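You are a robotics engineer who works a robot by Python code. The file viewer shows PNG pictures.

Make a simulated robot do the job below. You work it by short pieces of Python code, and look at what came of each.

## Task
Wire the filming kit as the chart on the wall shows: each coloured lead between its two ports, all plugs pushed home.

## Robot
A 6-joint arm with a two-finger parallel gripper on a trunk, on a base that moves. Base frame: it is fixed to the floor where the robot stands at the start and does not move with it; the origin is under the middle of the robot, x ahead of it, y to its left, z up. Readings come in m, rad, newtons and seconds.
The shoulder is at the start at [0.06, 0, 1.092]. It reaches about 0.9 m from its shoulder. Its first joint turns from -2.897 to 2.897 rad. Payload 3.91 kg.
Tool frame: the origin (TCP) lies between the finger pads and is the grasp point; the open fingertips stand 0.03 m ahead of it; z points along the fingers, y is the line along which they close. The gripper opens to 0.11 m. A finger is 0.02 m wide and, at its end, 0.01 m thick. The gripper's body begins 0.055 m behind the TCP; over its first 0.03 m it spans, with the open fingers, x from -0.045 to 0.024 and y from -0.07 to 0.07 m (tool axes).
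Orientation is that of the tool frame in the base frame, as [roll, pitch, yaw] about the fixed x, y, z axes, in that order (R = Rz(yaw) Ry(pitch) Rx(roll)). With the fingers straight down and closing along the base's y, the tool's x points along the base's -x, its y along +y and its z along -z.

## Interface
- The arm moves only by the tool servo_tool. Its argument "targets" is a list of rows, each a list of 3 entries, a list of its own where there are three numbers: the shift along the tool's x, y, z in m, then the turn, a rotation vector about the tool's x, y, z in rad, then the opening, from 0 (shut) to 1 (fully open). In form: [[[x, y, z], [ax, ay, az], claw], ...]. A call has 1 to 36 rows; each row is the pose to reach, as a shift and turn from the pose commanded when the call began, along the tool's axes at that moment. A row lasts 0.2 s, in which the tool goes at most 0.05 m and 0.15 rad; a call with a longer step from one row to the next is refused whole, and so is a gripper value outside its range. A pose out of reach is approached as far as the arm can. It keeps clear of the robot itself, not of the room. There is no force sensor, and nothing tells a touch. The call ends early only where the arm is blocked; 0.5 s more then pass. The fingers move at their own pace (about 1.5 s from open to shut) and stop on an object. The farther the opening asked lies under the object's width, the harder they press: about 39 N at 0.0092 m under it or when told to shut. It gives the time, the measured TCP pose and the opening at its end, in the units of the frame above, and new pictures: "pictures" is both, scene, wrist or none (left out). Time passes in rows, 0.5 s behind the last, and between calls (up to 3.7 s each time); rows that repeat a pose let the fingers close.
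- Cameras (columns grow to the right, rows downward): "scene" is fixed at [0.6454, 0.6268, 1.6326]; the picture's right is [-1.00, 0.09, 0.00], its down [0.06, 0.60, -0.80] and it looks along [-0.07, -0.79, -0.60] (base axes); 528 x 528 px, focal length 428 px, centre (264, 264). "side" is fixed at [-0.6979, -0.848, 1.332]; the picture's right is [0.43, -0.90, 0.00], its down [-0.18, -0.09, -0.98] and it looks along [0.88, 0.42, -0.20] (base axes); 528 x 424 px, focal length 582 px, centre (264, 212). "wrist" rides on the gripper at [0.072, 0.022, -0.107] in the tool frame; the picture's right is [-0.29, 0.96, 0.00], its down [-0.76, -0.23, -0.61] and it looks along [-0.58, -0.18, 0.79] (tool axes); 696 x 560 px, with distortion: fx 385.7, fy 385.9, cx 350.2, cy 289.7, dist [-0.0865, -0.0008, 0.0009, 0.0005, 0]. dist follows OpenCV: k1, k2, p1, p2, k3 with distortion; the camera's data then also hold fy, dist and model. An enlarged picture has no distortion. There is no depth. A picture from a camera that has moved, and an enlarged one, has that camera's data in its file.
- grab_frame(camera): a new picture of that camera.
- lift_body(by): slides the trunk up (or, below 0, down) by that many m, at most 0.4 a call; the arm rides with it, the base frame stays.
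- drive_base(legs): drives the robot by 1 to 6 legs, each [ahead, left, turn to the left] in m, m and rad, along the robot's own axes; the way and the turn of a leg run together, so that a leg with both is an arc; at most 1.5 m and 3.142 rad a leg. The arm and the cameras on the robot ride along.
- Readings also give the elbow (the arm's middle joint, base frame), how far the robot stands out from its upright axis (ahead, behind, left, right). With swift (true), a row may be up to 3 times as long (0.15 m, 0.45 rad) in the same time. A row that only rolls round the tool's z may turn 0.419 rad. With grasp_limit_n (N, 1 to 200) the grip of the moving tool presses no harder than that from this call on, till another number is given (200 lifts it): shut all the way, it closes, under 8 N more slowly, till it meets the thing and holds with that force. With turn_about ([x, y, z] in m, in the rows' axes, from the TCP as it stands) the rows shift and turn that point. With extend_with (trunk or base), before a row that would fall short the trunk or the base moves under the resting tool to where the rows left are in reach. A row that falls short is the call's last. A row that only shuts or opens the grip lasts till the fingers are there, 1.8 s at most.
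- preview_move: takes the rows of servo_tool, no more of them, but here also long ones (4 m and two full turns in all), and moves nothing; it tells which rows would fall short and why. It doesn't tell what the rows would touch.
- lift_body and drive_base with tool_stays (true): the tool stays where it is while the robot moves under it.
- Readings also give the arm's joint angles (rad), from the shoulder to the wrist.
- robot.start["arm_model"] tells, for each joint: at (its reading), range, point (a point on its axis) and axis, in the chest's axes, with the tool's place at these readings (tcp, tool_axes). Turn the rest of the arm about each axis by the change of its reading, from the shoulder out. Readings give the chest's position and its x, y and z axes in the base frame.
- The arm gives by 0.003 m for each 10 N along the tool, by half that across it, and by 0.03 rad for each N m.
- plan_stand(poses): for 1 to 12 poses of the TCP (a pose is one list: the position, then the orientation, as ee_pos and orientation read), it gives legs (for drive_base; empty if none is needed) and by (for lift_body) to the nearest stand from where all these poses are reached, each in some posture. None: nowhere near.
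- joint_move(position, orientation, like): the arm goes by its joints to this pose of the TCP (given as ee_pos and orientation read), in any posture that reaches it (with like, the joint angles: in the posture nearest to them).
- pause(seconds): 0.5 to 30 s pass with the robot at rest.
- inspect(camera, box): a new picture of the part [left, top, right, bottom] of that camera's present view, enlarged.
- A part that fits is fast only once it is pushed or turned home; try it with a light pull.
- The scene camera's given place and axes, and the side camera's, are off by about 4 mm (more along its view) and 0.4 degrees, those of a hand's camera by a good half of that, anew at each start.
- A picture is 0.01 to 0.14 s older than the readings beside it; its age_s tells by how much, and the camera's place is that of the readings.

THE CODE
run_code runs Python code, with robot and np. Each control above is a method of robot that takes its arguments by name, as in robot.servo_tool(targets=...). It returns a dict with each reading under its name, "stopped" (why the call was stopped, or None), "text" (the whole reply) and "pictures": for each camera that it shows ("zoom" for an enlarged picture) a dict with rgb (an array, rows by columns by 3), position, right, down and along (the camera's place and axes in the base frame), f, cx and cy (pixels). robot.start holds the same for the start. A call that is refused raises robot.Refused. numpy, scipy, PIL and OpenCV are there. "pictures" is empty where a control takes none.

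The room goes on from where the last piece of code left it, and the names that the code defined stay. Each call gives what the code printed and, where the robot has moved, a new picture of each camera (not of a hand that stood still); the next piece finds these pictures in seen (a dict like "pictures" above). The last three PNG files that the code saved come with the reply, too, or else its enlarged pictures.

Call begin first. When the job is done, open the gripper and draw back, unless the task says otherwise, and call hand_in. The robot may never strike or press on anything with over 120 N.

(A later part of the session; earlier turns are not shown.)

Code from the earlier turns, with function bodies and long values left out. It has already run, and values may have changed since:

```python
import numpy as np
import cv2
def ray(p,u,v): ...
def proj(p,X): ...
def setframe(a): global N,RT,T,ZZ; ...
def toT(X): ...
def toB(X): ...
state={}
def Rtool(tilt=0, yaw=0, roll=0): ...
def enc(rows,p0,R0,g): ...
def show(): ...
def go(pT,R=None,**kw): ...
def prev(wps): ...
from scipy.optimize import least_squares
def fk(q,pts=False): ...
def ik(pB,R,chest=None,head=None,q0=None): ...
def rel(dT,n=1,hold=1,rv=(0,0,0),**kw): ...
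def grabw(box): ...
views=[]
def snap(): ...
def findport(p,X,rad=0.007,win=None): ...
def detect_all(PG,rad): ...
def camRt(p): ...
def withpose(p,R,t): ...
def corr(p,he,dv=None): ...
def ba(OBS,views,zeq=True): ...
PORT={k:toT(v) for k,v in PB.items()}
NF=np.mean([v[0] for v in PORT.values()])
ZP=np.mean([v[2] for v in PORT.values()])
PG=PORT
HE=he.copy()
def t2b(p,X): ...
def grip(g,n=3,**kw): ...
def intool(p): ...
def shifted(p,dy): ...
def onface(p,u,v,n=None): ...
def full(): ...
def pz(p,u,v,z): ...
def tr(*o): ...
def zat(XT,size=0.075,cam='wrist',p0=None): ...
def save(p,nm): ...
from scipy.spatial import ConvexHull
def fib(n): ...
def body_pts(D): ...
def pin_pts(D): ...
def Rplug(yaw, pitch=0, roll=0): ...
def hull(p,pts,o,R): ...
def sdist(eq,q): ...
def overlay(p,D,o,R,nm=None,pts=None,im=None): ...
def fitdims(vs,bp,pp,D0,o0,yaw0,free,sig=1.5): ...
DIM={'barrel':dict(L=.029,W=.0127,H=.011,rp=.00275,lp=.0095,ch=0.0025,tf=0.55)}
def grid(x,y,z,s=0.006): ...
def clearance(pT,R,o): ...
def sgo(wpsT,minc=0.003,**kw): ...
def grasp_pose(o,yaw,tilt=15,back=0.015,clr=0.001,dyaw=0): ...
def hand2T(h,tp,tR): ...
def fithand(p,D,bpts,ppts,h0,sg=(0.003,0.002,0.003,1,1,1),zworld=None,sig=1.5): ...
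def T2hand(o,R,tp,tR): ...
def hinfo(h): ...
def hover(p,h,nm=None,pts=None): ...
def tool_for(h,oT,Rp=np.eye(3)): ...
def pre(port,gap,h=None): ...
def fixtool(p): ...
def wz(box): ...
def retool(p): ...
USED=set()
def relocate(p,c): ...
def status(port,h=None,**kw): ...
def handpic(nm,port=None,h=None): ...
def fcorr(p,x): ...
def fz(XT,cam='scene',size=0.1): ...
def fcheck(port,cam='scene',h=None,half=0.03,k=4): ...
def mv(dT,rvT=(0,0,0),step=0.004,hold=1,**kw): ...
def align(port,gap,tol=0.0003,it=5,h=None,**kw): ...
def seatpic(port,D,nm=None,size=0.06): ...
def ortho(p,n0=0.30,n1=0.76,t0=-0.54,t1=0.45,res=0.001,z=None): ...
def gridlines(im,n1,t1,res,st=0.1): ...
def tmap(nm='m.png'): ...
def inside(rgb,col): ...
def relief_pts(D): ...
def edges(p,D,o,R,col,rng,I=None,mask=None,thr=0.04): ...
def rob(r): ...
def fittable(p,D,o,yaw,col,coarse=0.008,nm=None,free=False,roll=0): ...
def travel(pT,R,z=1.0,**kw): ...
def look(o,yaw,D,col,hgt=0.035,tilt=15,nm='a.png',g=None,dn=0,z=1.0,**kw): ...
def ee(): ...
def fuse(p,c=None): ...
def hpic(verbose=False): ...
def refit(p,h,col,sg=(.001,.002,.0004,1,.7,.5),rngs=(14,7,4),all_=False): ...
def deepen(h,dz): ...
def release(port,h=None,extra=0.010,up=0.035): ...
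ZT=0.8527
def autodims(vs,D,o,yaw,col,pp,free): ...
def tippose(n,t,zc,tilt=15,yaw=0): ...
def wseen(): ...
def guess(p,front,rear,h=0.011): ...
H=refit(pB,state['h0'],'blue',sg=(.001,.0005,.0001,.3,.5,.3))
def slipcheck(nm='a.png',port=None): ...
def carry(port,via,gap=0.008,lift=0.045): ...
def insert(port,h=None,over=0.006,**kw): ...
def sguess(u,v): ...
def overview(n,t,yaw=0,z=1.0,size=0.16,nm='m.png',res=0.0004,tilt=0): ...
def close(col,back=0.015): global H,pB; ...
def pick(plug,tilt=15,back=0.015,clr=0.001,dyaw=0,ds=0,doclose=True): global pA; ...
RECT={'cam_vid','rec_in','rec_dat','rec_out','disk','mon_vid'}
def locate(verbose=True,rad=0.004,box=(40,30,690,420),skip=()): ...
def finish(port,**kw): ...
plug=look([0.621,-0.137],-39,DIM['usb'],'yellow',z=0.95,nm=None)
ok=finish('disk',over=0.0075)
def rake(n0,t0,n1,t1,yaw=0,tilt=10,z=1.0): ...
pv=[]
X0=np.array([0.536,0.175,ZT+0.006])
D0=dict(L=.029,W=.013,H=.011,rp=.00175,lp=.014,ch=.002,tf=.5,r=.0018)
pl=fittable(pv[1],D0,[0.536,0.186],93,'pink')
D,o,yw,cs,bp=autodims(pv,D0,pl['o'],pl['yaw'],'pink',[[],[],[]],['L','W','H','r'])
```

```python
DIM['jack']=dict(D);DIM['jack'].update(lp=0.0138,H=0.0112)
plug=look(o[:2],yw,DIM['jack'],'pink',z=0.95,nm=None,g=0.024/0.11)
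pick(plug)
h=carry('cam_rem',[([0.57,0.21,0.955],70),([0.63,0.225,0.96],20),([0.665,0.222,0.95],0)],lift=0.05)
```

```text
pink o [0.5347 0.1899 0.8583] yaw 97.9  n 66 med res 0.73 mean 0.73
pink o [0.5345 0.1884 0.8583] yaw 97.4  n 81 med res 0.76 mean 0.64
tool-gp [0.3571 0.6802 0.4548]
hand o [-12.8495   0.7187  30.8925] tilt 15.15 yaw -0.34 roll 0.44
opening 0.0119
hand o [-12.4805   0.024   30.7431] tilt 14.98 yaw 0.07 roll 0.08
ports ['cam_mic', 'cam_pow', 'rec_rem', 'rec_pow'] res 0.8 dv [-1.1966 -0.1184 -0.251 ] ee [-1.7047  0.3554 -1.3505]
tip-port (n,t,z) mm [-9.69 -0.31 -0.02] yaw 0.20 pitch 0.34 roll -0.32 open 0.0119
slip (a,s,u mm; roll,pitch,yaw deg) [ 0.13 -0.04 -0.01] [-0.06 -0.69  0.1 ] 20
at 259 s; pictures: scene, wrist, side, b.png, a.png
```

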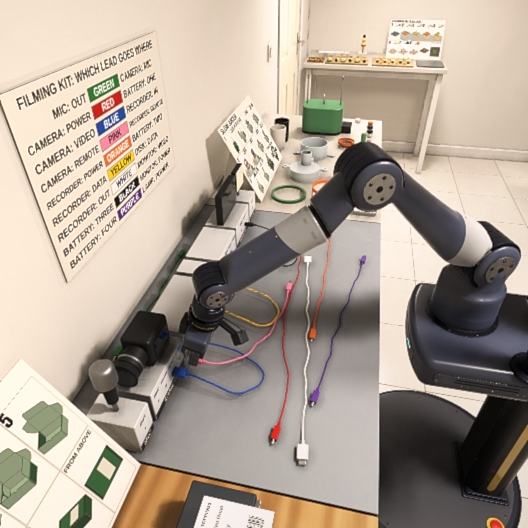

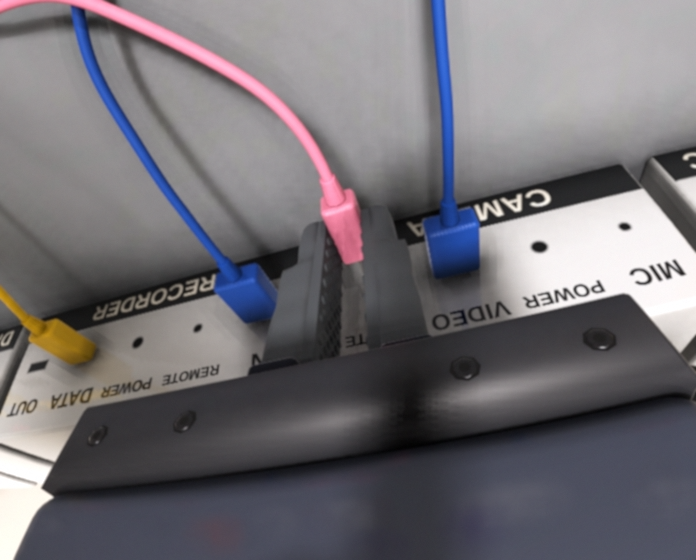

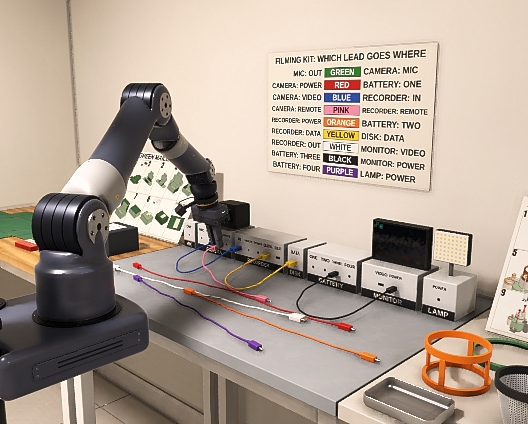

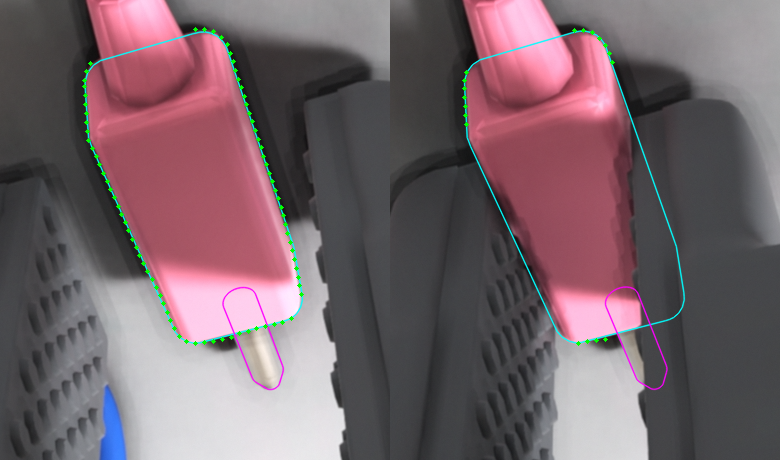

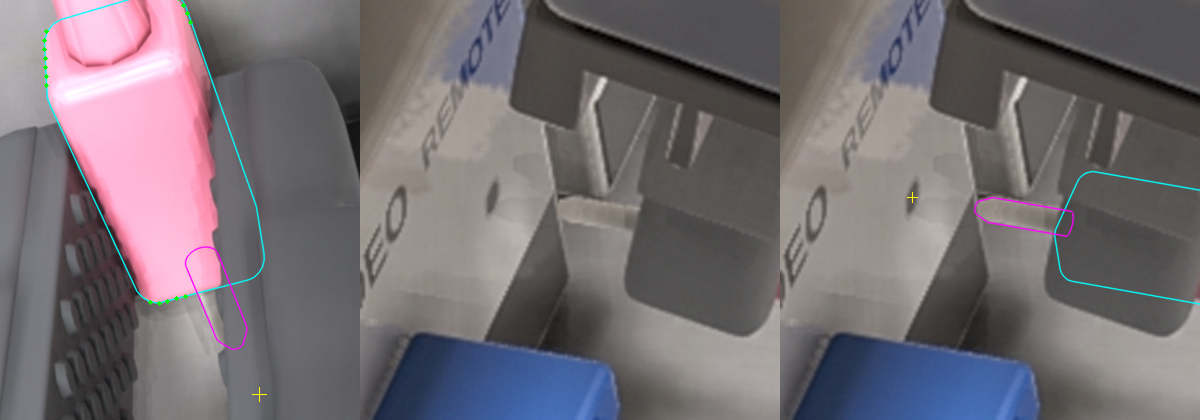

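```python
ok=finish('cam_rem',over=0.0075)
if ok:
    c=sguess(289,288);print(c);overview(c[0],c[1],-70,z=0.98)
```

```text
ports ['cam_mic', 'cam_pow', 'rec_rem', 'rec_pow'] res 0.8 dv [-1.1961 -0.1178 -0.2536] ee [-1.7047  0.3554 -1.3505]
tip-port (n,t,z) mm [-9.68 -0.31 -0.02] yaw 0.20 pitch 0.34 roll -0.32 open 0.0119
tip-port (n,t,z) mm [-3.1   0.17 -0.51] yaw -0.23 pitch 0.05 roll 0.20 open 0.0119
tip-port (n,t,z) mm [-2.89 -0.18  0.68] yaw -0.23 pitch 0.16 roll 0.14 open 0.0119
tip-port (n,t,z) mm [-3.89  0.21  0.46] yaw -0.23 pitch 0.09 roll 0.18 open 0.0119
ports ['cam_mic', 'cam_pow', 'rec_rem', 'rec_pow'] res 0.9 dv [ 0.8404 -0.3711 -0.8421] ee [ 1.2127  1.0778 -0.3673]
tip-port (n,t,z) mm [-2.36 -0.03 -0.94] yaw -0.23 pitch 0.10 roll 0.15 open 0.0119
tip-port (n,t,z) mm [-0.59  0.33  0.51] yaw -0.24 pitch 0.05 roll 0.13 open 0.0119
tip-port (n,t,z) mm [ 1.33  0.43 -0.66] yaw -0.25 pitch 0.11 roll 0.11 open 0.0119
tip-port (n,t,z) mm [4.03 0.19 0.26] yaw -0.30 pitch 0.01 roll 0.10 open 0.0119
tip-port (n,t,z) mm [6.67 0.17 0.29] yaw -0.29 pitch -0.03 roll 0.09 open 0.0119
tip-port (n,t,z) mm [7.96 0.14 0.31] yaw -0.27 pitch -0.19 roll 0.08 open 0.0119
tip-port (n,t,z) mm [9.45 0.27 0.24] yaw -0.37 pitch -0.48 roll -0.08 open 0.0119
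tip-port (n,t,z) mm [12.78  0.18  0.29] yaw -0.24 pitch -0.45 roll 0.04 open 0.0119
tip-port (n,t,z) mm [14.1   0.15  0.26] yaw -0.29 pitch -0.45 roll -0.04 open 0.0119
tip-port (n,t,z) mm [14.1   0.16  0.25] yaw -0.27 pitch -0.53 roll -0.09 open 0.0119
HOME, lag 5.5
slip [-0.05 -0.06  0.13] [ 0.03 -0.84  0.01]
tip-port (n,t,z) mm [14.12  0.2   0.31] yaw -0.25 pitch -0.01 roll 0.12 open 0.0119
ports ['cam_mic', 'cam_pow', 'rec_rem', 'rec_pow'] res 0.7 dv [-0.0144  0.4003  0.0725] ee [-0.0334 -0.0407 -0.3215]
[ 0.5476 -0.1041  0.8607]
at 274 s; pictures: scene, wrist, side, a.png, m.png
```

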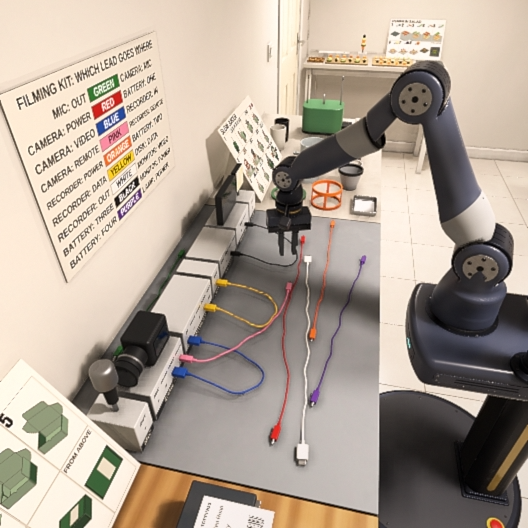

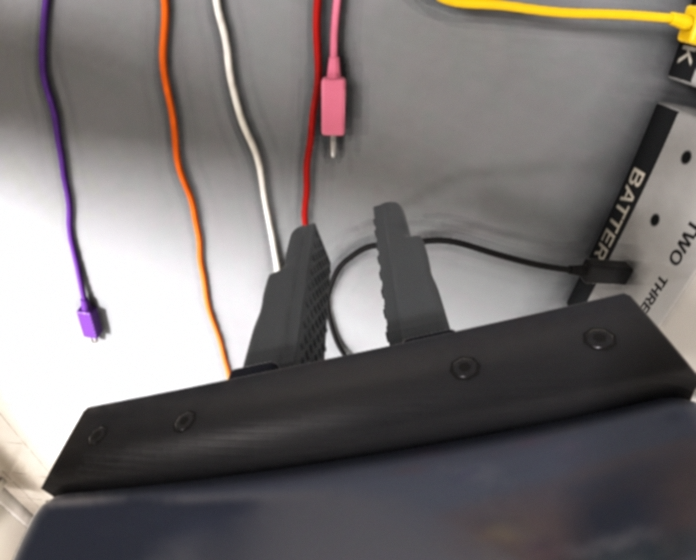

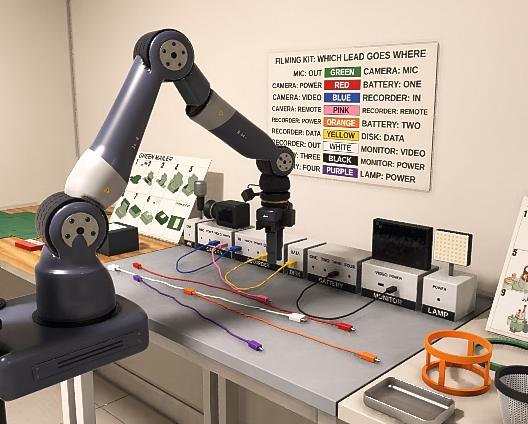

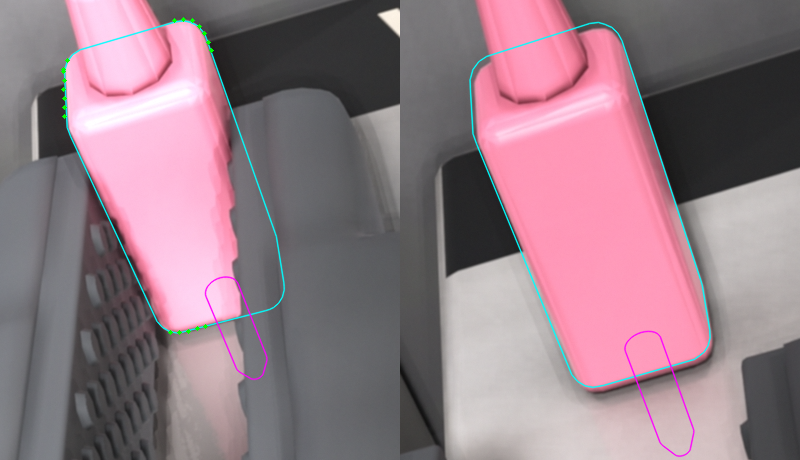

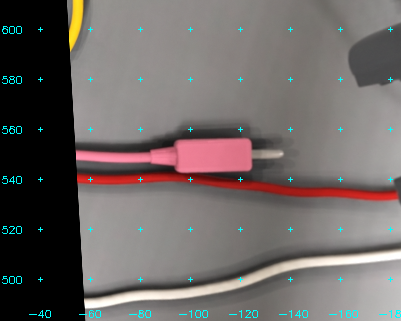

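```python
rake(0.552,-0.156,0.519,-0.156,z=0.96)
plug=look([0.550,-0.124],-89,DIM['jack'],'pink',z=0.95,nm='a.png',g=0.022/0.11)
```

```text
pink o [ 0.5499 -0.1249  0.8583] yaw -88.2  n 66 med res 0.68 mean 0.66
at 285 s; pictures: scene, wrist, side, a.png
```

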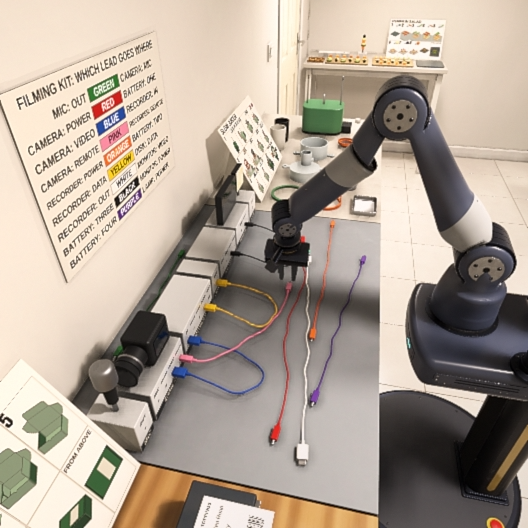

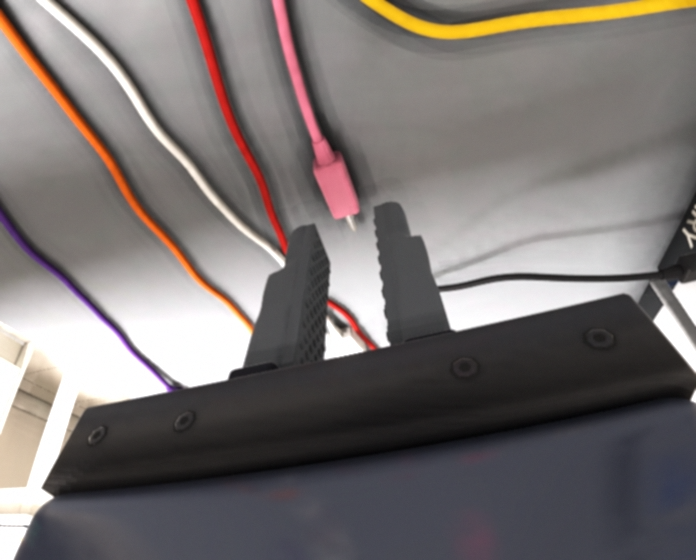

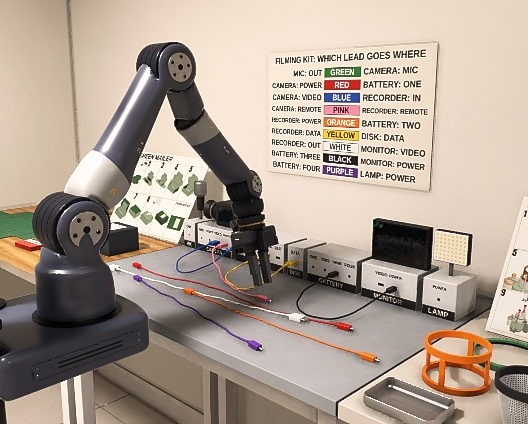

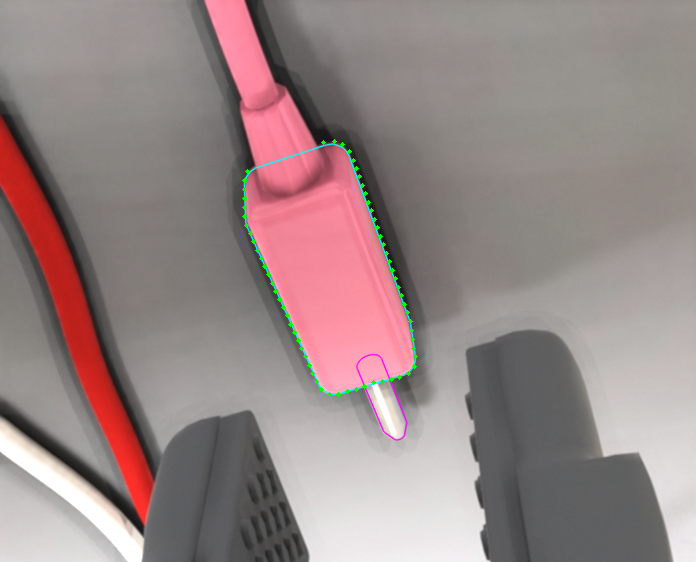

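```python
pick(plug,back=0.016)
h=carry('rec_rem',[([0.58,-0.04,0.96],-60),([0.63,0.06,0.965],-20),([0.66,0.125,0.955],0)],lift=0.055)
```

```text
pink o [ 0.5487 -0.124   0.8583] yaw -88.3  n 80 med res 0.45 mean 0.35
tool-gp [-1.1351  2.5846 -0.4087]
hand o [-17.7564   0.0158  31.2013] tilt 14.89 yaw -0.27 roll -0.39
opening 0.012
hand o [-17.8433  -0.0637  31.0222] tilt 14.75 yaw 0.09 roll 0.12
ports ['rec_out'] res 0.2 dv [ 0.163  -0.1248  0.5988] ee [-0.0509 -0.3708  0.8639]
tip-port (n,t,z) mm [-8.16 -1.13  2.24] yaw 0.20 pitch 0.17 roll -0.04 open 0.012
slip (a,s,u mm; roll,pitch,yaw deg) [0.05 0.09 0.01] [ 0.01 -0.29 -0.05] 12
at 294 s; pictures: scene, wrist, side, b.png, a.png
```

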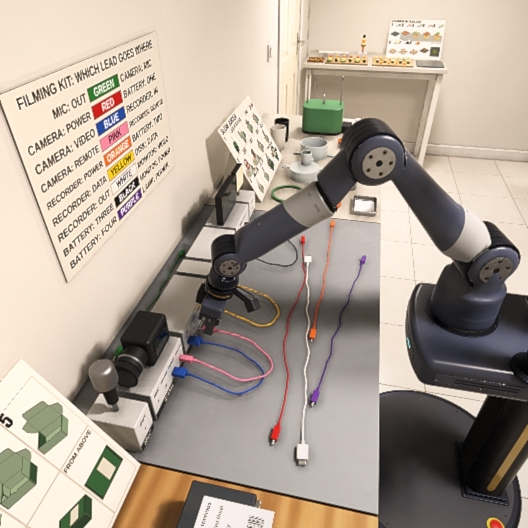

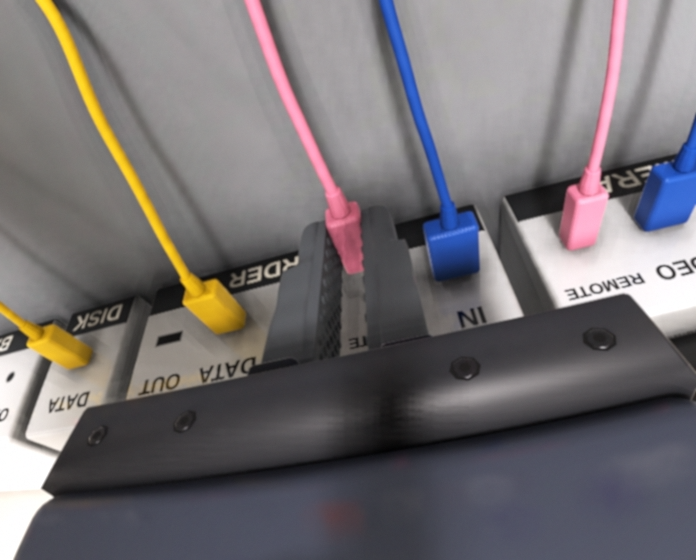

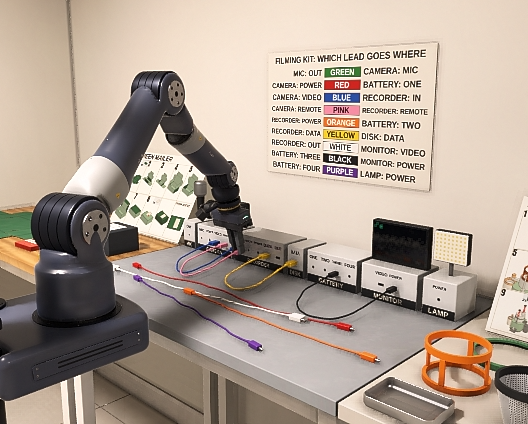

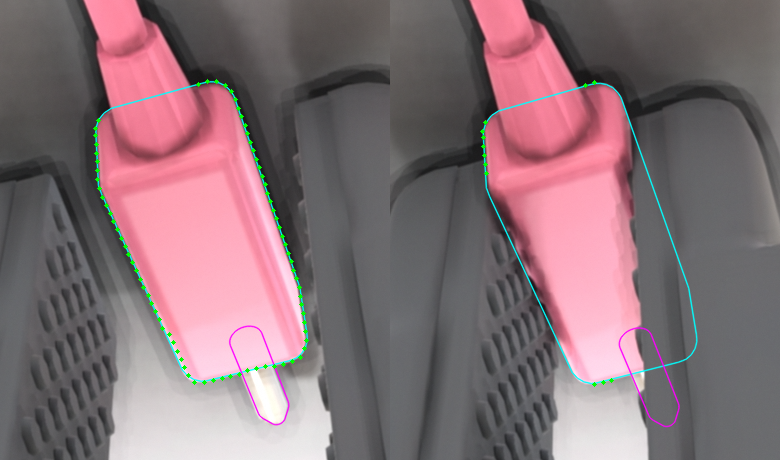

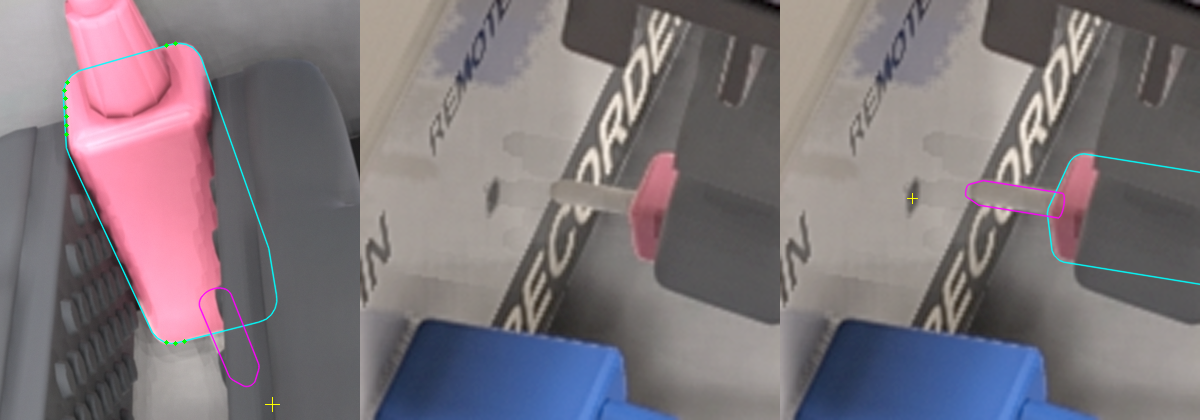

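```python
dvBA=ba.__globals__['dv'] if False else None
_P=dict(PG);_obs,_=detect_all(PORT,0.003)
cviews=[]
for i,v in enumerate(views):
    p=corr(fixtool(dict(v)),HE);ob=[(k,u,w) for j,k,u,w in _obs if j==i]
    s=least_squares(lambda x:np.r_[np.ravel([(proj(corr(p,np.zeros(6),x),toB(PORT[k]))-[u,w])/0.2 for k,u,w in ob]),x[:3]/0.0006,x[3:]/0.001],np.zeros(6),x_scale=1e-3,loss='soft_l1')
    if len(ob)>=2: cviews.append(retool(corr(p,np.zeros(6),s.x)))
RES=0.0002
def rectify(p,t0,t1,z0,z1,img=None):
    ts=t1-np.arange(int(round((t1-t0)/RES)))*RES;zs=z1-np.arange(int(round((z1-z0)/RES)))*RES;TT,Z_=np.meshgrid(ts,zs)
    X=np.stack([np.full_like(TT,NF),TT,Z_],-1).reshape(-1,3)@RT.T;uv=proj(p,X).reshape(TT.shape+(2,)).astype(np.float32)
    g=p['rgb'].astype(np.float32).mean(2) if img is None else img
    return cv2.remap(g,uv[...,0],uv[...,1],cv2.INTER_CUBIC if img is None else cv2.INTER_LINEAR,borderValue=0)
def freemask(p,o_):
    m=np.ones(p['rgb'].shape[:2],np.float32)
    f=grid((-.011,.011),(o_/2-.001,o_/2+.017),(-.06,.03),0.2)
    for g in (f,f*[1,-1,1],grid((-.024,.0245),(-.08,.08),(-.085,-.061),0.2)):
        uv=proj(p,t2b(p,g));cv2.fillConvexPoly(m,np.round(uv[ConvexHull(uv).vertices]).astype(np.int32),0)
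    return cv2.erode(m,np.ones((5,5)))
LM={}
cands=[(k+'_l',X[1],ZP+0.0255,0.011,0.0065) for k,X in PORT.items()]+[('n%d'%i,t_,ZT+0.012,0.011,0.008) for i,t_ in enumerate([.398,.305,.283,.26,.128,.10,.075,.052,-.047,-.14,-.166,-.192,-.31,-.333,-.356,-.46])]
masks=[freemask(p,0.11) for p in cviews]
for k,t_,z_,w,h_ in cands:
    best=None;X=toB([NF,t_,z_])
    for p,m in zip(cviews,masks):
        d=X-p['position'];dist=np.linalg.norm(d)
        if d@p['along']<0.05 or dist>0.25: continue
        if rectify(p,t_-w,t_+w,z_-h_,z_+h_,m).min()<0.99: continue
        q=(d@N/dist)/dist
        if best is None or q>best[0]: best=(q,p)
    if best: LM[k]=dict(t=t_,z=z_,w=w,h=h_,im=rectify(best[1],t_-w,t_+w,z_-h_,z_+h_))
print(len(cviews),len(LM))
def hp(a): return a/(cv2.GaussianBlur(a,(0,0),12)+20)
def findlabels(p,o_,rad=0.003):
    m=freemask(p,o_);out=[]
    for k,L_ in LM.items():
        t_,z_,w,h_=L_['t'],L_['z'],L_['w'],L_['h'];X=np.array([NF,t_,z_]);d=toB(X)-p['position'];dist=np.linalg.norm(d)
        if dist>0.27 or d@p['along']<0.05 or d@N/dist<0.4: continue
        if rectify(p,t_-w,t_+w,z_-h_,z_+h_,m).min()<0.99: continue
        cur=rectify(p,t_-w-rad,t_+w+rad,z_-h_-rad,z_+h_+rad);sc_=cv2.matchTemplate(cur,cv2.GaussianBlur(L_['im'],(0,0),0.8),cv2.TM_CCOEFF_NORMED)
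        j,i=np.unravel_index(sc_.argmax(),sc_.shape)
        if sc_.max()<0.88 or min(i,j)==0 or i==sc_.shape[1]-1 or j==sc_.shape[0]-1: continue
        sub=lambda a,b,c:0.5*(a-c)/(a-2*b+c)
        di=i+sub(*sc_[j,i-1:i+2])-rad/RES;dj=j+sub(*sc_[j-1:j+2,i])-rad/RES
        out.append((k,X,*proj(p,toB(X+[0,-di*RES,-dj*RES]))))
    return out
def locate(verbose=True,rad=0.004,box=(0,30,696,440),skip=()):
    p=wz(box);obs=[];m=(ee()-p['tp'])/2;o_=state['open']
    f=grid((-.011,.011),(o_/2-.001,o_/2+.016),(-.055,.03),0.1);eqs=[ConvexHull(proj(p,t2b(p,g))).equations for g in (f,f*[1,-1,1])]
    for k,X in PORT.items():
        if k in USED or k in skip or np.linalg.norm(toB(X)-p['tp'])>0.2: continue
        _,d=ray(p,*proj(p,toB(X)))
        if d@N<0.3: continue
        w=0.008 if k in RECT else 0.0035;uv=proj(p,np.array([toB(X+[0,s*w,0]) for s in (-1,0,1)]))
        if min(sdist(e,uv).min() for e in eqs)<0: continue
        b=findport(p,X,rad)
        if b: obs.append((k,X,b[0],b[1]))
    obs+=findlabels(p,o_)
    while True:
        def f(x):
            c=corr(p,np.zeros(6),x)
            r=np.ravel([(proj(c,toB(X))-[u,v])/0.25 for k,X,u,v in obs])
            return np.r_[r,(x[:3]-m)/0.00045,x[3:]/0.001]
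        s=least_squares(f,np.zeros(6),x_scale=1e-3,loss='soft_l1',f_scale=2)
        rr=np.abs(s.fun[:-6]).reshape(-1,2).max(1) if obs else np.zeros(0)
        if len(obs)>2 and rr.max()>2.5: obs.pop(int(rr.argmax()));continue
        break
    c=retool(corr(p,np.zeros(6),s.x));c['dv']=s.x;c['obs']=obs
    if verbose: print('marks',[o[0] for o in obs],'res',rr.max().round(1) if obs else None,'dv',toT(s.x[:3])*1e3)
    state['p']=c['tp'].copy();state['R']=c['tR'].copy();state['loc']=c
    return c
status('rec_rem')
ims=[cv2.resize(v['im'],(110,70)) for v in LM.values()];ims+=[ims[0]*0]*(36-len(ims))
save(np.clip(np.vstack([np.hstack(ims[i*9:i*9+9]) for i in range(4)]),0,255).astype(np.uint8),'a.png')
```

```text
17 33
marks ['rec_out'] res 0.2 dv [ 0.1861 -0.1107  0.6102]
tip-port (n,t,z) mm [-8.14 -1.12  2.25] yaw 0.20 pitch 0.17 roll -0.04 open 0.012
at 294 s; pictures: a.png
```

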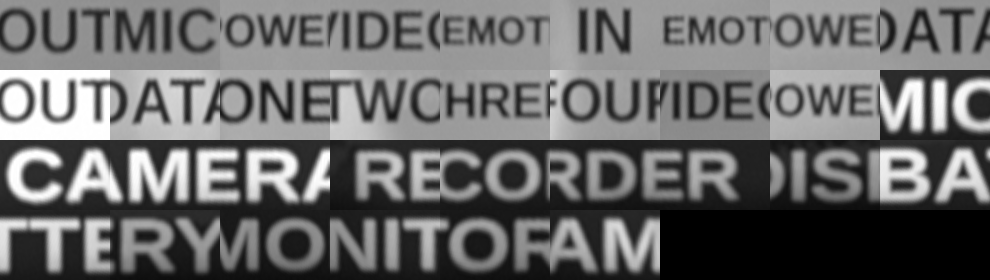

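```python
p=state['loc'];m=freemask(p,state['open']);rad=0.003
for k,L_ in LM.items():
    t_,z_,w,h_=L_['t'],L_['z'],L_['w'],L_['h'];X=np.array([NF,t_,z_]);d=toB(X)-p['position'];dist=np.linalg.norm(d)
    if dist>0.27: continue
    cur=rectify(p,t_-w-rad,t_+w+rad,z_-h_-rad,z_+h_+rad);sc_=cv2.matchTemplate(cur,cv2.GaussianBlur(L_['im'],(0,0),0.8),cv2.TM_CCOEFF_NORMED)
    print(k,round(dist,3),round(d@N/dist,2),rectify(p,t_-w,t_+w,z_-h_,z_+h_,m).mean().round(2),sc_.max().round(2),np.unravel_index(sc_.argmax(),sc_.shape))
save((p['rgb']*(0.5+0.5*m[...,None])).astype(np.uint8),'a.png')
```

```text
cam_mic_l 0.251 0.57 0.0 0.0 (np.int64(0), np.int64(0))
cam_pow_l 0.224 0.64 0.0 0.0 (np.int64(0), np.int64(0))
cam_vid_l 0.201 0.71 0.8 0.8 (np.int64(15), np.int64(15))
cam_rem_l 0.183 0.78 0.8 0.86 (np.int64(16), np.int64(15))
rec_in_l 0.169 0.85 0.8 0.86 (np.int64(17), np.int64(15))
rec_rem_l 0.169 0.85 0.0 0.35 (np.int64(15), np.int64(30))
rec_pow_l 0.177 0.81 0.0 0.48 (np.int64(4), np.int64(30))
rec_dat_l 0.193 0.74 0.71 0.89 (np.int64(16), np.int64(14))
rec_out_l 0.214 0.67 0.78 0.89 (np.int64(16), np.int64(14))
disk_l 0.258 0.56 0.77 0.91 (np.int64(14), np.int64(12))
n1 0.255 0.56 0.62 0.24 (np.int64(15), np.int64(16))
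n2 0.243 0.59 1.0 0.18 (np.int64(20), np.int64(15))
n3 0.231 0.62 1.0 0.81 (np.int64(14), np.int64(15))
n4 0.203 0.71 0.11 0.32 (np.int64(0), np.int64(30))
n5 0.208 0.69 0.0 0.08 (np.int64(30), np.int64(3))
n6 0.215 0.67 0.35 0.93 (np.int64(15), np.int64(14))
n7 0.224 0.64 1.0 0.68 (np.int64(16), np.int64(13))
at 294 s; pictures: a.png
```

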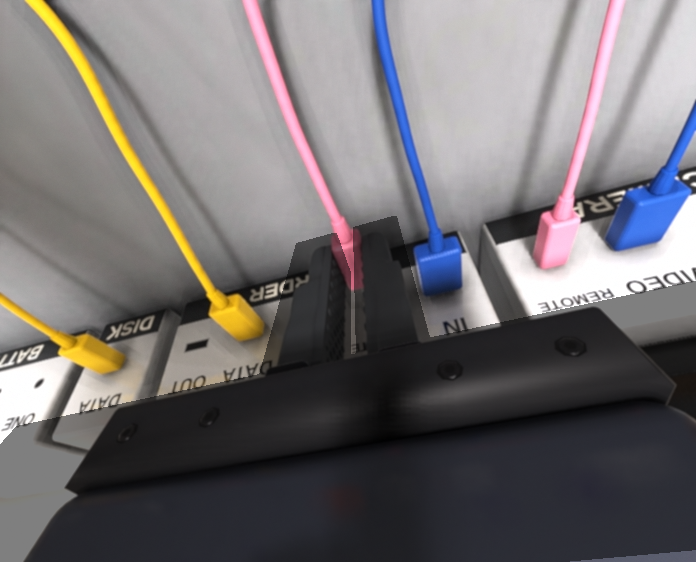

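```python
def freemask(p,o_):
    m=np.ones(p['rgb'].shape[:2],np.float32)
    f1=grid((-.011,.011),(o_/2-.001,o_/2+.017),(-.06,.012),0.2);f2=grid((-.011,.011),(o_/2-.001,o_/2+.011),(0,.03),0.2)
    for g in (f1,f1*[1,-1,1],f2,f2*[1,-1,1],grid((-.024,.0245),(-.054,.054),(-.085,-.061),0.2),grid((-.024,.0245),(-.062,.062),(-.10,-.08),0.2)):
        uv=proj(p,t2b(p,g));cv2.fillConvexPoly(m,np.round(uv[ConvexHull(uv).vertices]).astype(np.int32),0)
    return cv2.erode(m,np.ones((3,3)))
def findlabels(p,o_,rad=0.003):
    m=freemask(p,o_);out=[]
    for k,L_ in LM.items():
        t_,z_,w,h_=L_['t'],L_['z'],L_['w'],L_['h'];X=np.array([NF,t_,z_]);d=toB(X)-p['position'];dist=np.linalg.norm(d)
        if dist>0.27 or d@p['along']<0.05 or d@N/dist<0.4: continue
        mk=(rectify(p,t_-w,t_+w,z_-h_,z_+h_,m)>0.99).astype(np.float32)
        if mk.mean()<0.6: continue
        cur=rectify(p,t_-w-rad,t_+w+rad,z_-h_-rad,z_+h_+rad)
        sc_=max([np.nan_to_num(cv2.matchTemplate(cur,cv2.GaussianBlur(L_['im'],(0,0),s),cv2.TM_CCOEFF_NORMED,mask=mk),posinf=0,neginf=0) for s in (0.8,1.6,2.4)],key=lambda a:a.max())
        j,i=np.unravel_index(sc_.argmax(),sc_.shape)
        if sc_.max()<0.92 or min(i,j)==0 or i==sc_.shape[1]-1 or j==sc_.shape[0]-1: continue
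        sub=lambda a,b,c:0.5*(a-c)/(a-2*b+c)
        di=i+sub(*sc_[j,i-1:i+2])-rad/RES;dj=j+sub(*sc_[j-1:j+2,i])-rad/RES
        out.append((k,X,*proj(p,toB(X+[0,-di*RES,-dj*RES]))))
    return out
status('rec_rem');save(fcheck('rec_rem'),'a.png')
```

```text
marks ['rec_out', 'cam_vid_l', 'cam_rem_l', 'rec_dat_l', 'rec_out_l', 'disk_l'] res 1.4 dv [ 0.0413 -0.1732  0.6373]
tip-port (n,t,z) mm [-8.28 -1.2   2.28] yaw 0.18 pitch 0.17 roll -0.07 open 0.012
at 294 s; pictures: a.png
```

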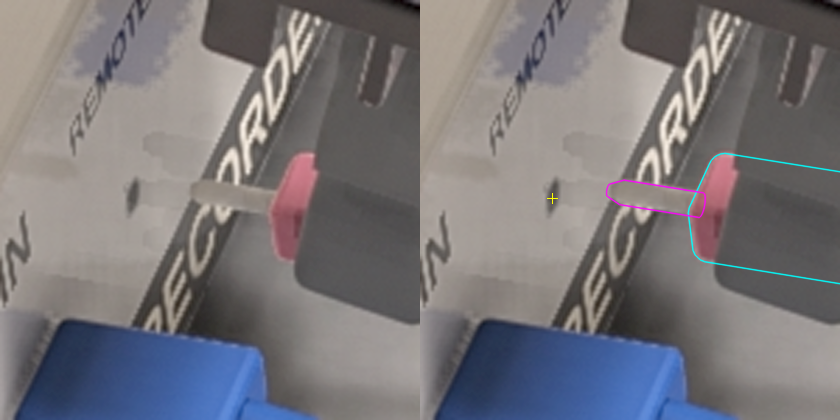

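```python
H=deepen(H,-0.0003)
ok=finish('rec_rem',over=0.0075)
if ok:
    travel([0.58,-0.45,1.12],Rtool(5),z=1.12);tmap()
```

```text
marks ['rec_out', 'cam_vid_l', 'cam_rem_l', 'rec_dat_l', 'rec_out_l', 'disk_l'] res 1.4 dv [ 0.0401 -0.1733  0.6368]
tip-port (n,t,z) mm [-8.61 -1.2   2.58] yaw 0.18 pitch 0.17 roll -0.07 open 0.012
tip-port (n,t,z) mm [-3.07 -0.77  0.26] yaw 0.19 pitch 0.23 roll -0.05 open 0.012
tip-port (n,t,z) mm [-3.14  0.14 -0.45] yaw 0.18 pitch 0.30 roll -0.08 open 0.012
tip-port (n,t,z) mm [-3.13  0.13 -0.35] yaw 0.17 pitch 0.30 roll -0.08 open 0.012
tip-port (n,t,z) mm [-0.14 -0.01 -0.5 ] yaw 0.16 pitch 0.21 roll -0.06 open 0.012
tip-port (n,t,z) mm [1.07 0.34 0.55] yaw 0.20 pitch 0.25 roll -0.05 open 0.012
tip-port (n,t,z) mm [3.61 0.29 0.44] yaw 0.13 pitch 0.14 roll -0.13 open 0.012
tip-port (n,t,z) mm [6.46 0.25 0.46] yaw 0.12 pitch 0.18 roll -0.12 open 0.012
tip-port (n,t,z) mm [8.25 0.24 0.47] yaw 0.16 pitch -0.19 roll -0.16 open 0.012
tip-port (n,t,z) mm [9.26 0.23 0.49] yaw 0.18 pitch -0.37 roll -0.19 open 0.012
tip-port (n,t,z) mm [13.26  0.19  0.42] yaw 0.17 pitch -0.22 roll -0.16 open 0.012
tip-port (n,t,z) mm [13.86  0.18  0.43] yaw 0.18 pitch -0.30 roll -0.20 open 0.012
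tip-port (n,t,z) mm [13.84  0.19  0.42] yaw 0.18 pitch -0.53 roll -0.24 open 0.012
HOME, lag 5.0
slip [0.11 0.02 0.04] [-0.07 -0.44 -0.02]
tip-port (n,t,z) mm [13.89  0.18  0.45] yaw 0.28 pitch -0.18 roll -0.12 open 0.012
marks ['cam_pow', 'rec_out', 'cam_vid_l', 'cam_rem_l', 'rec_in_l', 'rec_rem_l', 'rec_dat_l', 'rec_out_l', 'disk_l', 'n5', 'n6'] res 1.9 dv [-0.5377  0.7573 -0.4324]
at 311 s; pictures: scene, wrist, side, a.png, m.png
```

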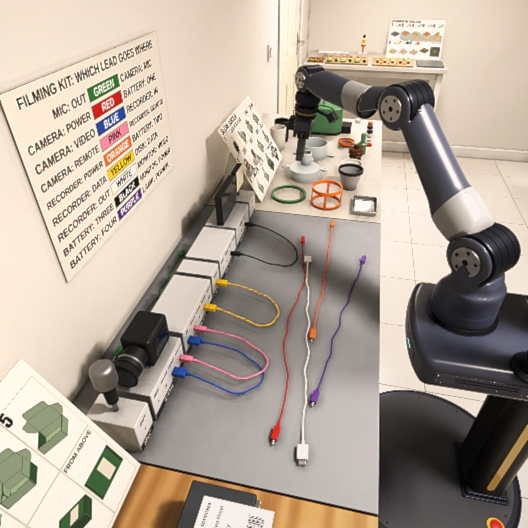

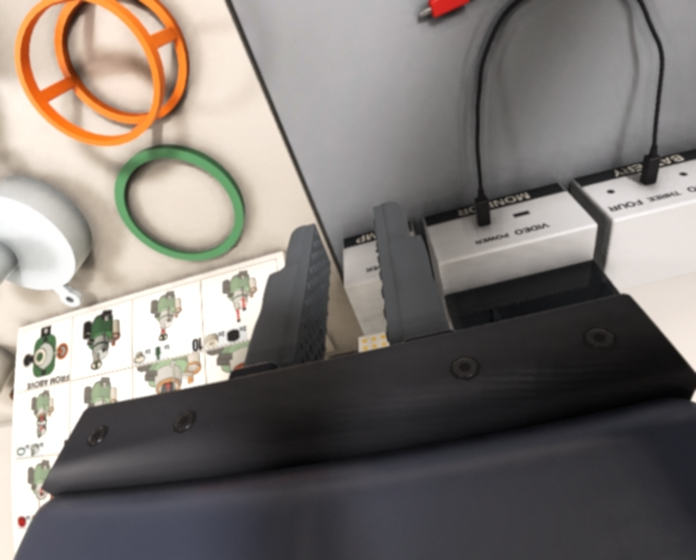

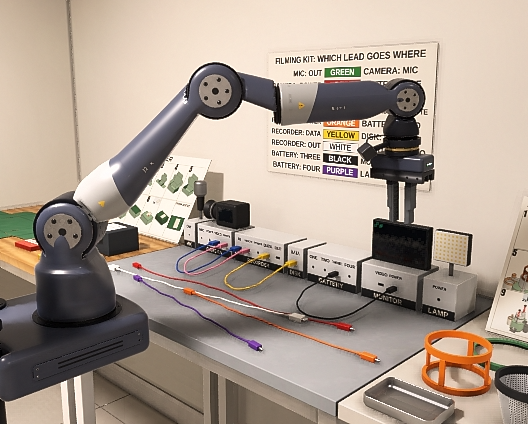

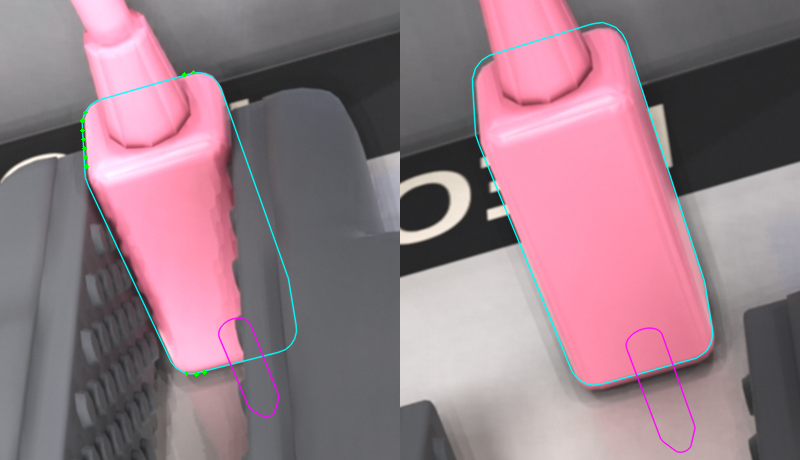

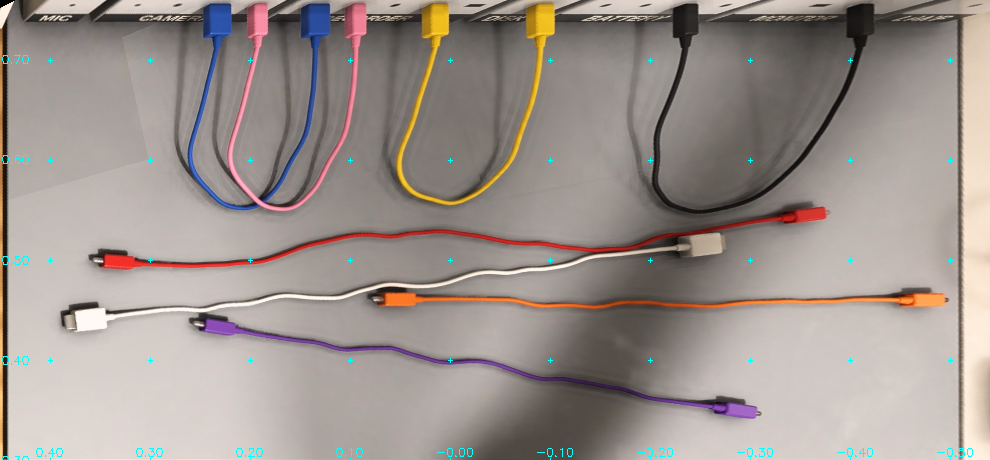

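```python
DIM['barrel']=dict(L=.030,W=.013,H=.011,r=.002,rp=.00275,lp=.0092,ch=0.0022,tf=0.55)
plug=look([0.548,-0.376],-85,DIM['barrel'],'red',z=1.0,nm='c.png',g=0.026/0.11)
pick(plug)
```

```text
red o [ 0.5464 -0.3648  0.8582] yaw -82.8  n 72 med res 0.20 mean -0.18
red o [ 0.5466 -0.366   0.8582] yaw -82.6  n 81 med res 0.41 mean -0.27
tool-gp [-0.4646  0.1442  0.1313]
hand o [-16.3389   0.2965  31.4637] tilt 14.83 yaw -0.04 roll 0.18
opening 0.0119
hand o [-15.9386   0.1295  31.7073] tilt 15.01 yaw -0.03 roll -0.19
at 319 s; pictures: scene, wrist, side, c.png, b.png
```

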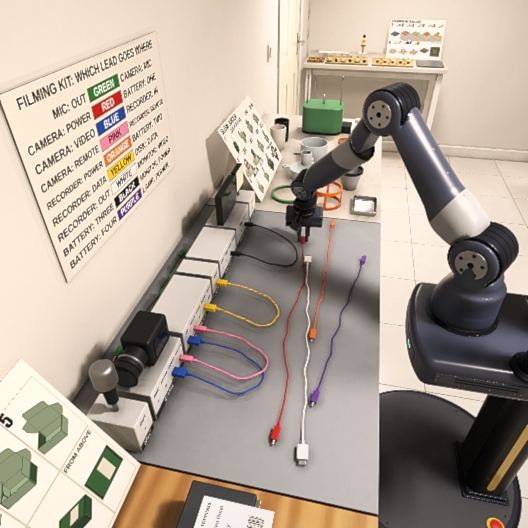

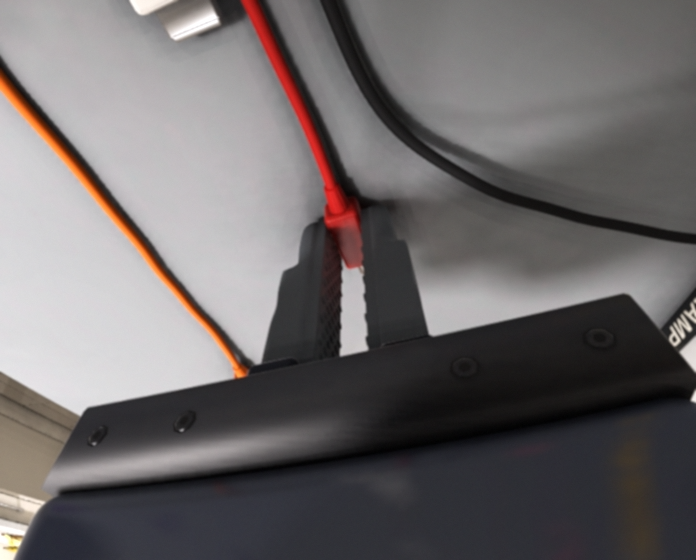

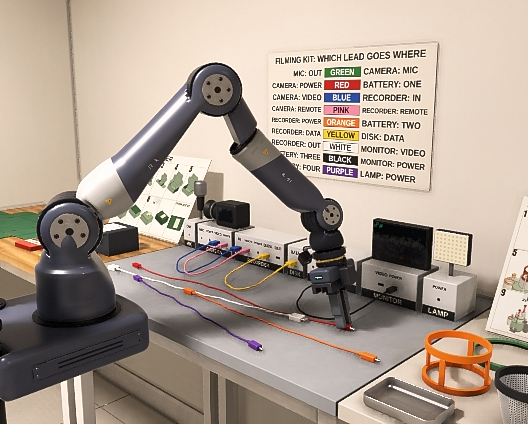

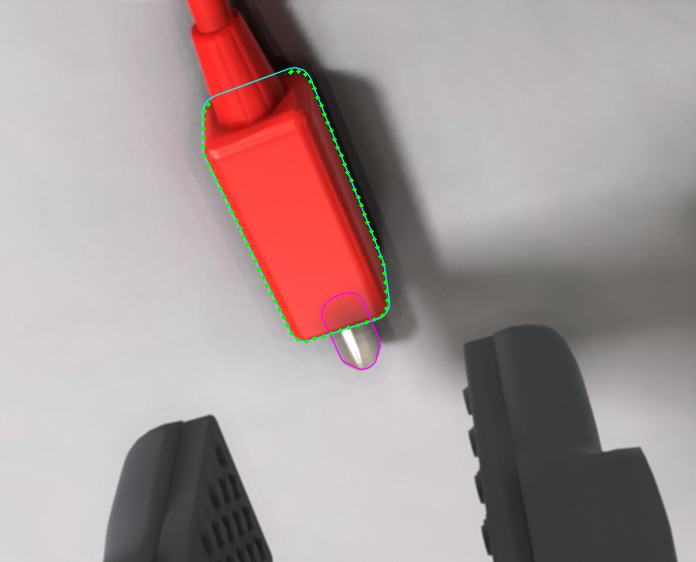

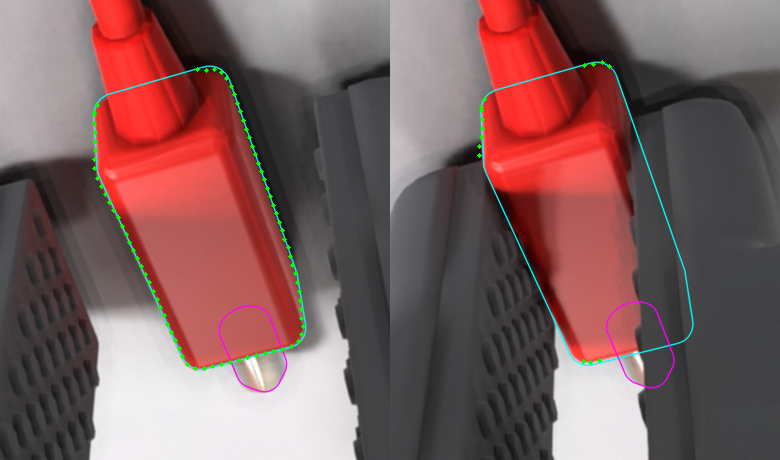

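```python
h=carry('b1',[([0.57,-0.27,1.0],-60),([0.62,-0.17,1.0],-25),([0.66,-0.11,0.97],0)],lift=0.07)
```

```text
marks ['rec_out', 'b4', 'rec_out_l', 'disk_l', 'b4_l', 'n10'] res 2.4 dv [-0.5151 -0.706  -0.6181]
tip-port (n,t,z) mm [-9.14 -1.85  1.06] yaw -0.18 pitch 0.43 roll 0.10 open 0.0119
slip (a,s,u mm; roll,pitch,yaw deg) [-0.26  0.17 -0.1 ] [ 0.05  1.3  -0.28] 13
at 325 s; pictures: scene, wrist, side, a.png
```

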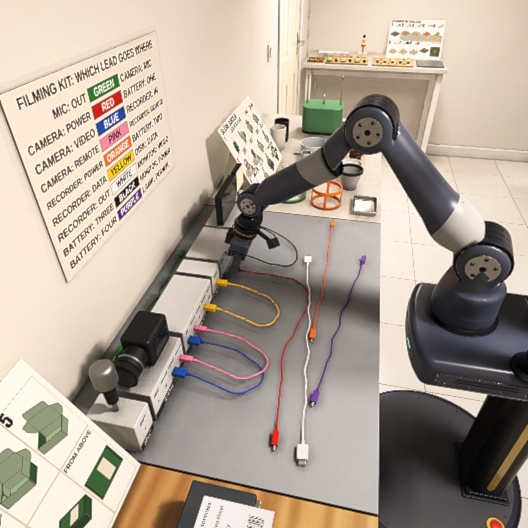

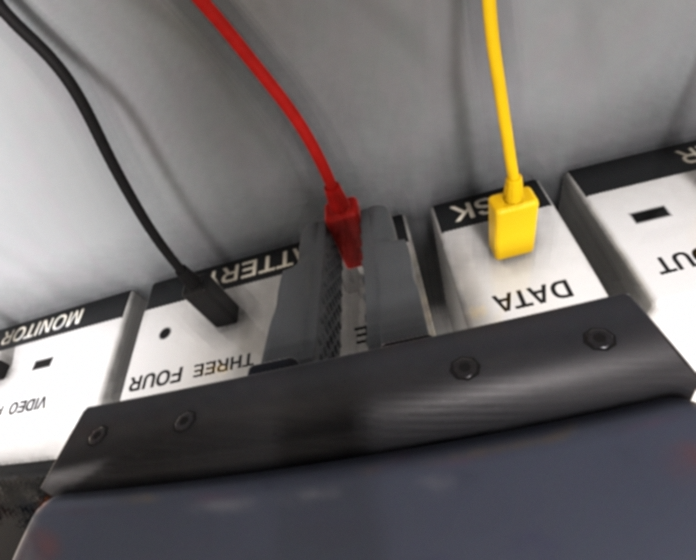

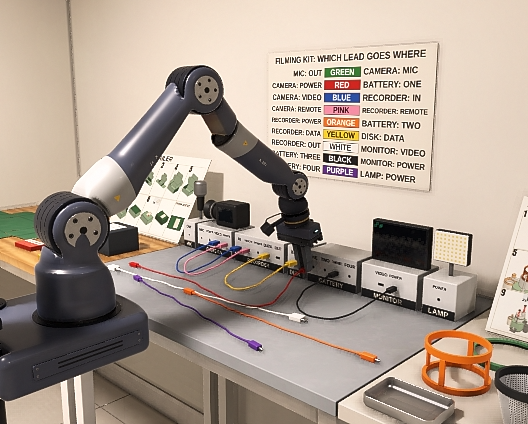

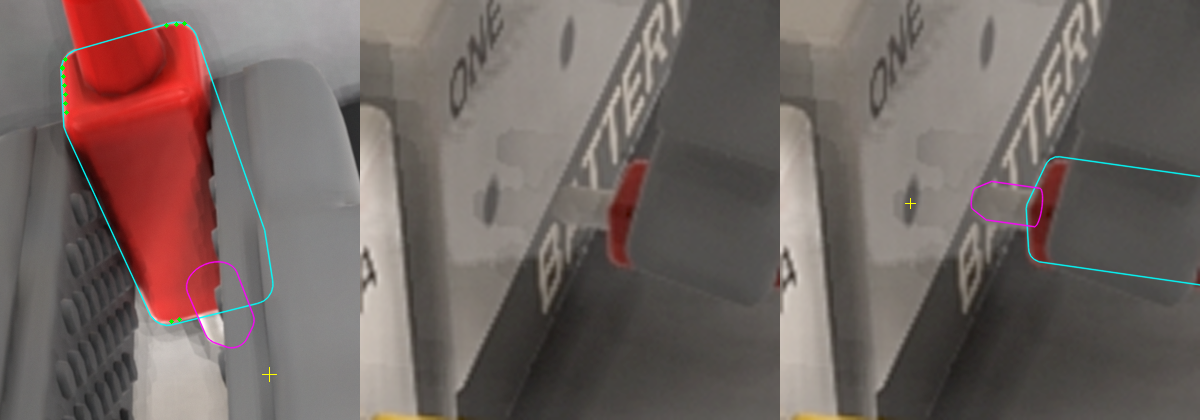

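```python
H=deepen(H,0.0003)
ok=finish('b1',over=0.0075)
if ok:
    a=sguess(274,444);b=sguess(275,431);print(a,b)
    plug=look(a[:2],88,DIM['barrel'],'red',z=1.0,nm='c.png',g=0.026/0.11,coarse=0.012)
```

```text
marks ['rec_out', 'b4', 'disk_l', 'n10'] res 1.0 dv [-0.3142 -0.722  -0.7509]
tip-port (n,t,z) mm [-8.62 -1.87  0.62] yaw -0.18 pitch 0.41 roll 0.10 open 0.0119
tip-port (n,t,z) mm [-3.08  0.22 -1.09] yaw -0.19 pitch -0.25 roll 0.01 open 0.0119
tip-port (n,t,z) mm [-2.84 -0.81  0.16] yaw -0.20 pitch -0.12 roll 0.00 open 0.0119
tip-port (n,t,z) mm [-3.04  0.22  0.21] yaw -0.23 pitch -0.08 roll -0.06 open 0.0119
tip-port (n,t,z) mm [-0.97  0.68 -0.76] yaw -0.19 pitch -0.18 roll -0.03 open 0.0119
tip-port (n,t,z) mm [1.56 0.26 0.24] yaw -0.20 pitch -0.03 roll -0.02 open 0.0119
tip-port (n,t,z) mm [3.34 0.29 0.42] yaw -0.10 pitch -0.36 roll 0.06 open 0.0119
tip-port (n,t,z) mm [4.51 0.2  0.29] yaw -0.16 pitch -0.49 roll 0.02 open 0.0119
tip-port (n,t,z) mm [7.13 0.22 0.39] yaw -0.02 pitch -0.67 roll 0.12 open 0.0119
tip-port (n,t,z) mm [9.33 0.23 0.39] yaw -0.06 pitch -0.78 roll 0.11 open 0.0119
tip-port (n,t,z) mm [9.33 0.23 0.39] yaw -0.05 pitch -0.84 roll 0.13 open 0.0119
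HOME, lag 4.2
slip [-0.38 -0.13 -0.08] [0.06 1.29 0.05]
tip-port (n,t,z) mm [9.4  0.23 0.39] yaw -0.06 pitch -0.46 roll 0.06 open 0.0119
marks ['rec_out', 'b4', 'rec_out_l', 'disk_l', 'b3_l', 'n9', 'n10'] res 2.5 dv [-1.374   0.3284 -0.3346]
[0.4967 0.3581 0.8607] [0.5002 0.3308 0.8607]
red o [0.4961 0.3623 0.8582] yaw 95.5  n 65 med res 0.74 mean -0.52
at 339 s; pictures: scene, wrist, side, a.png, c.png
```

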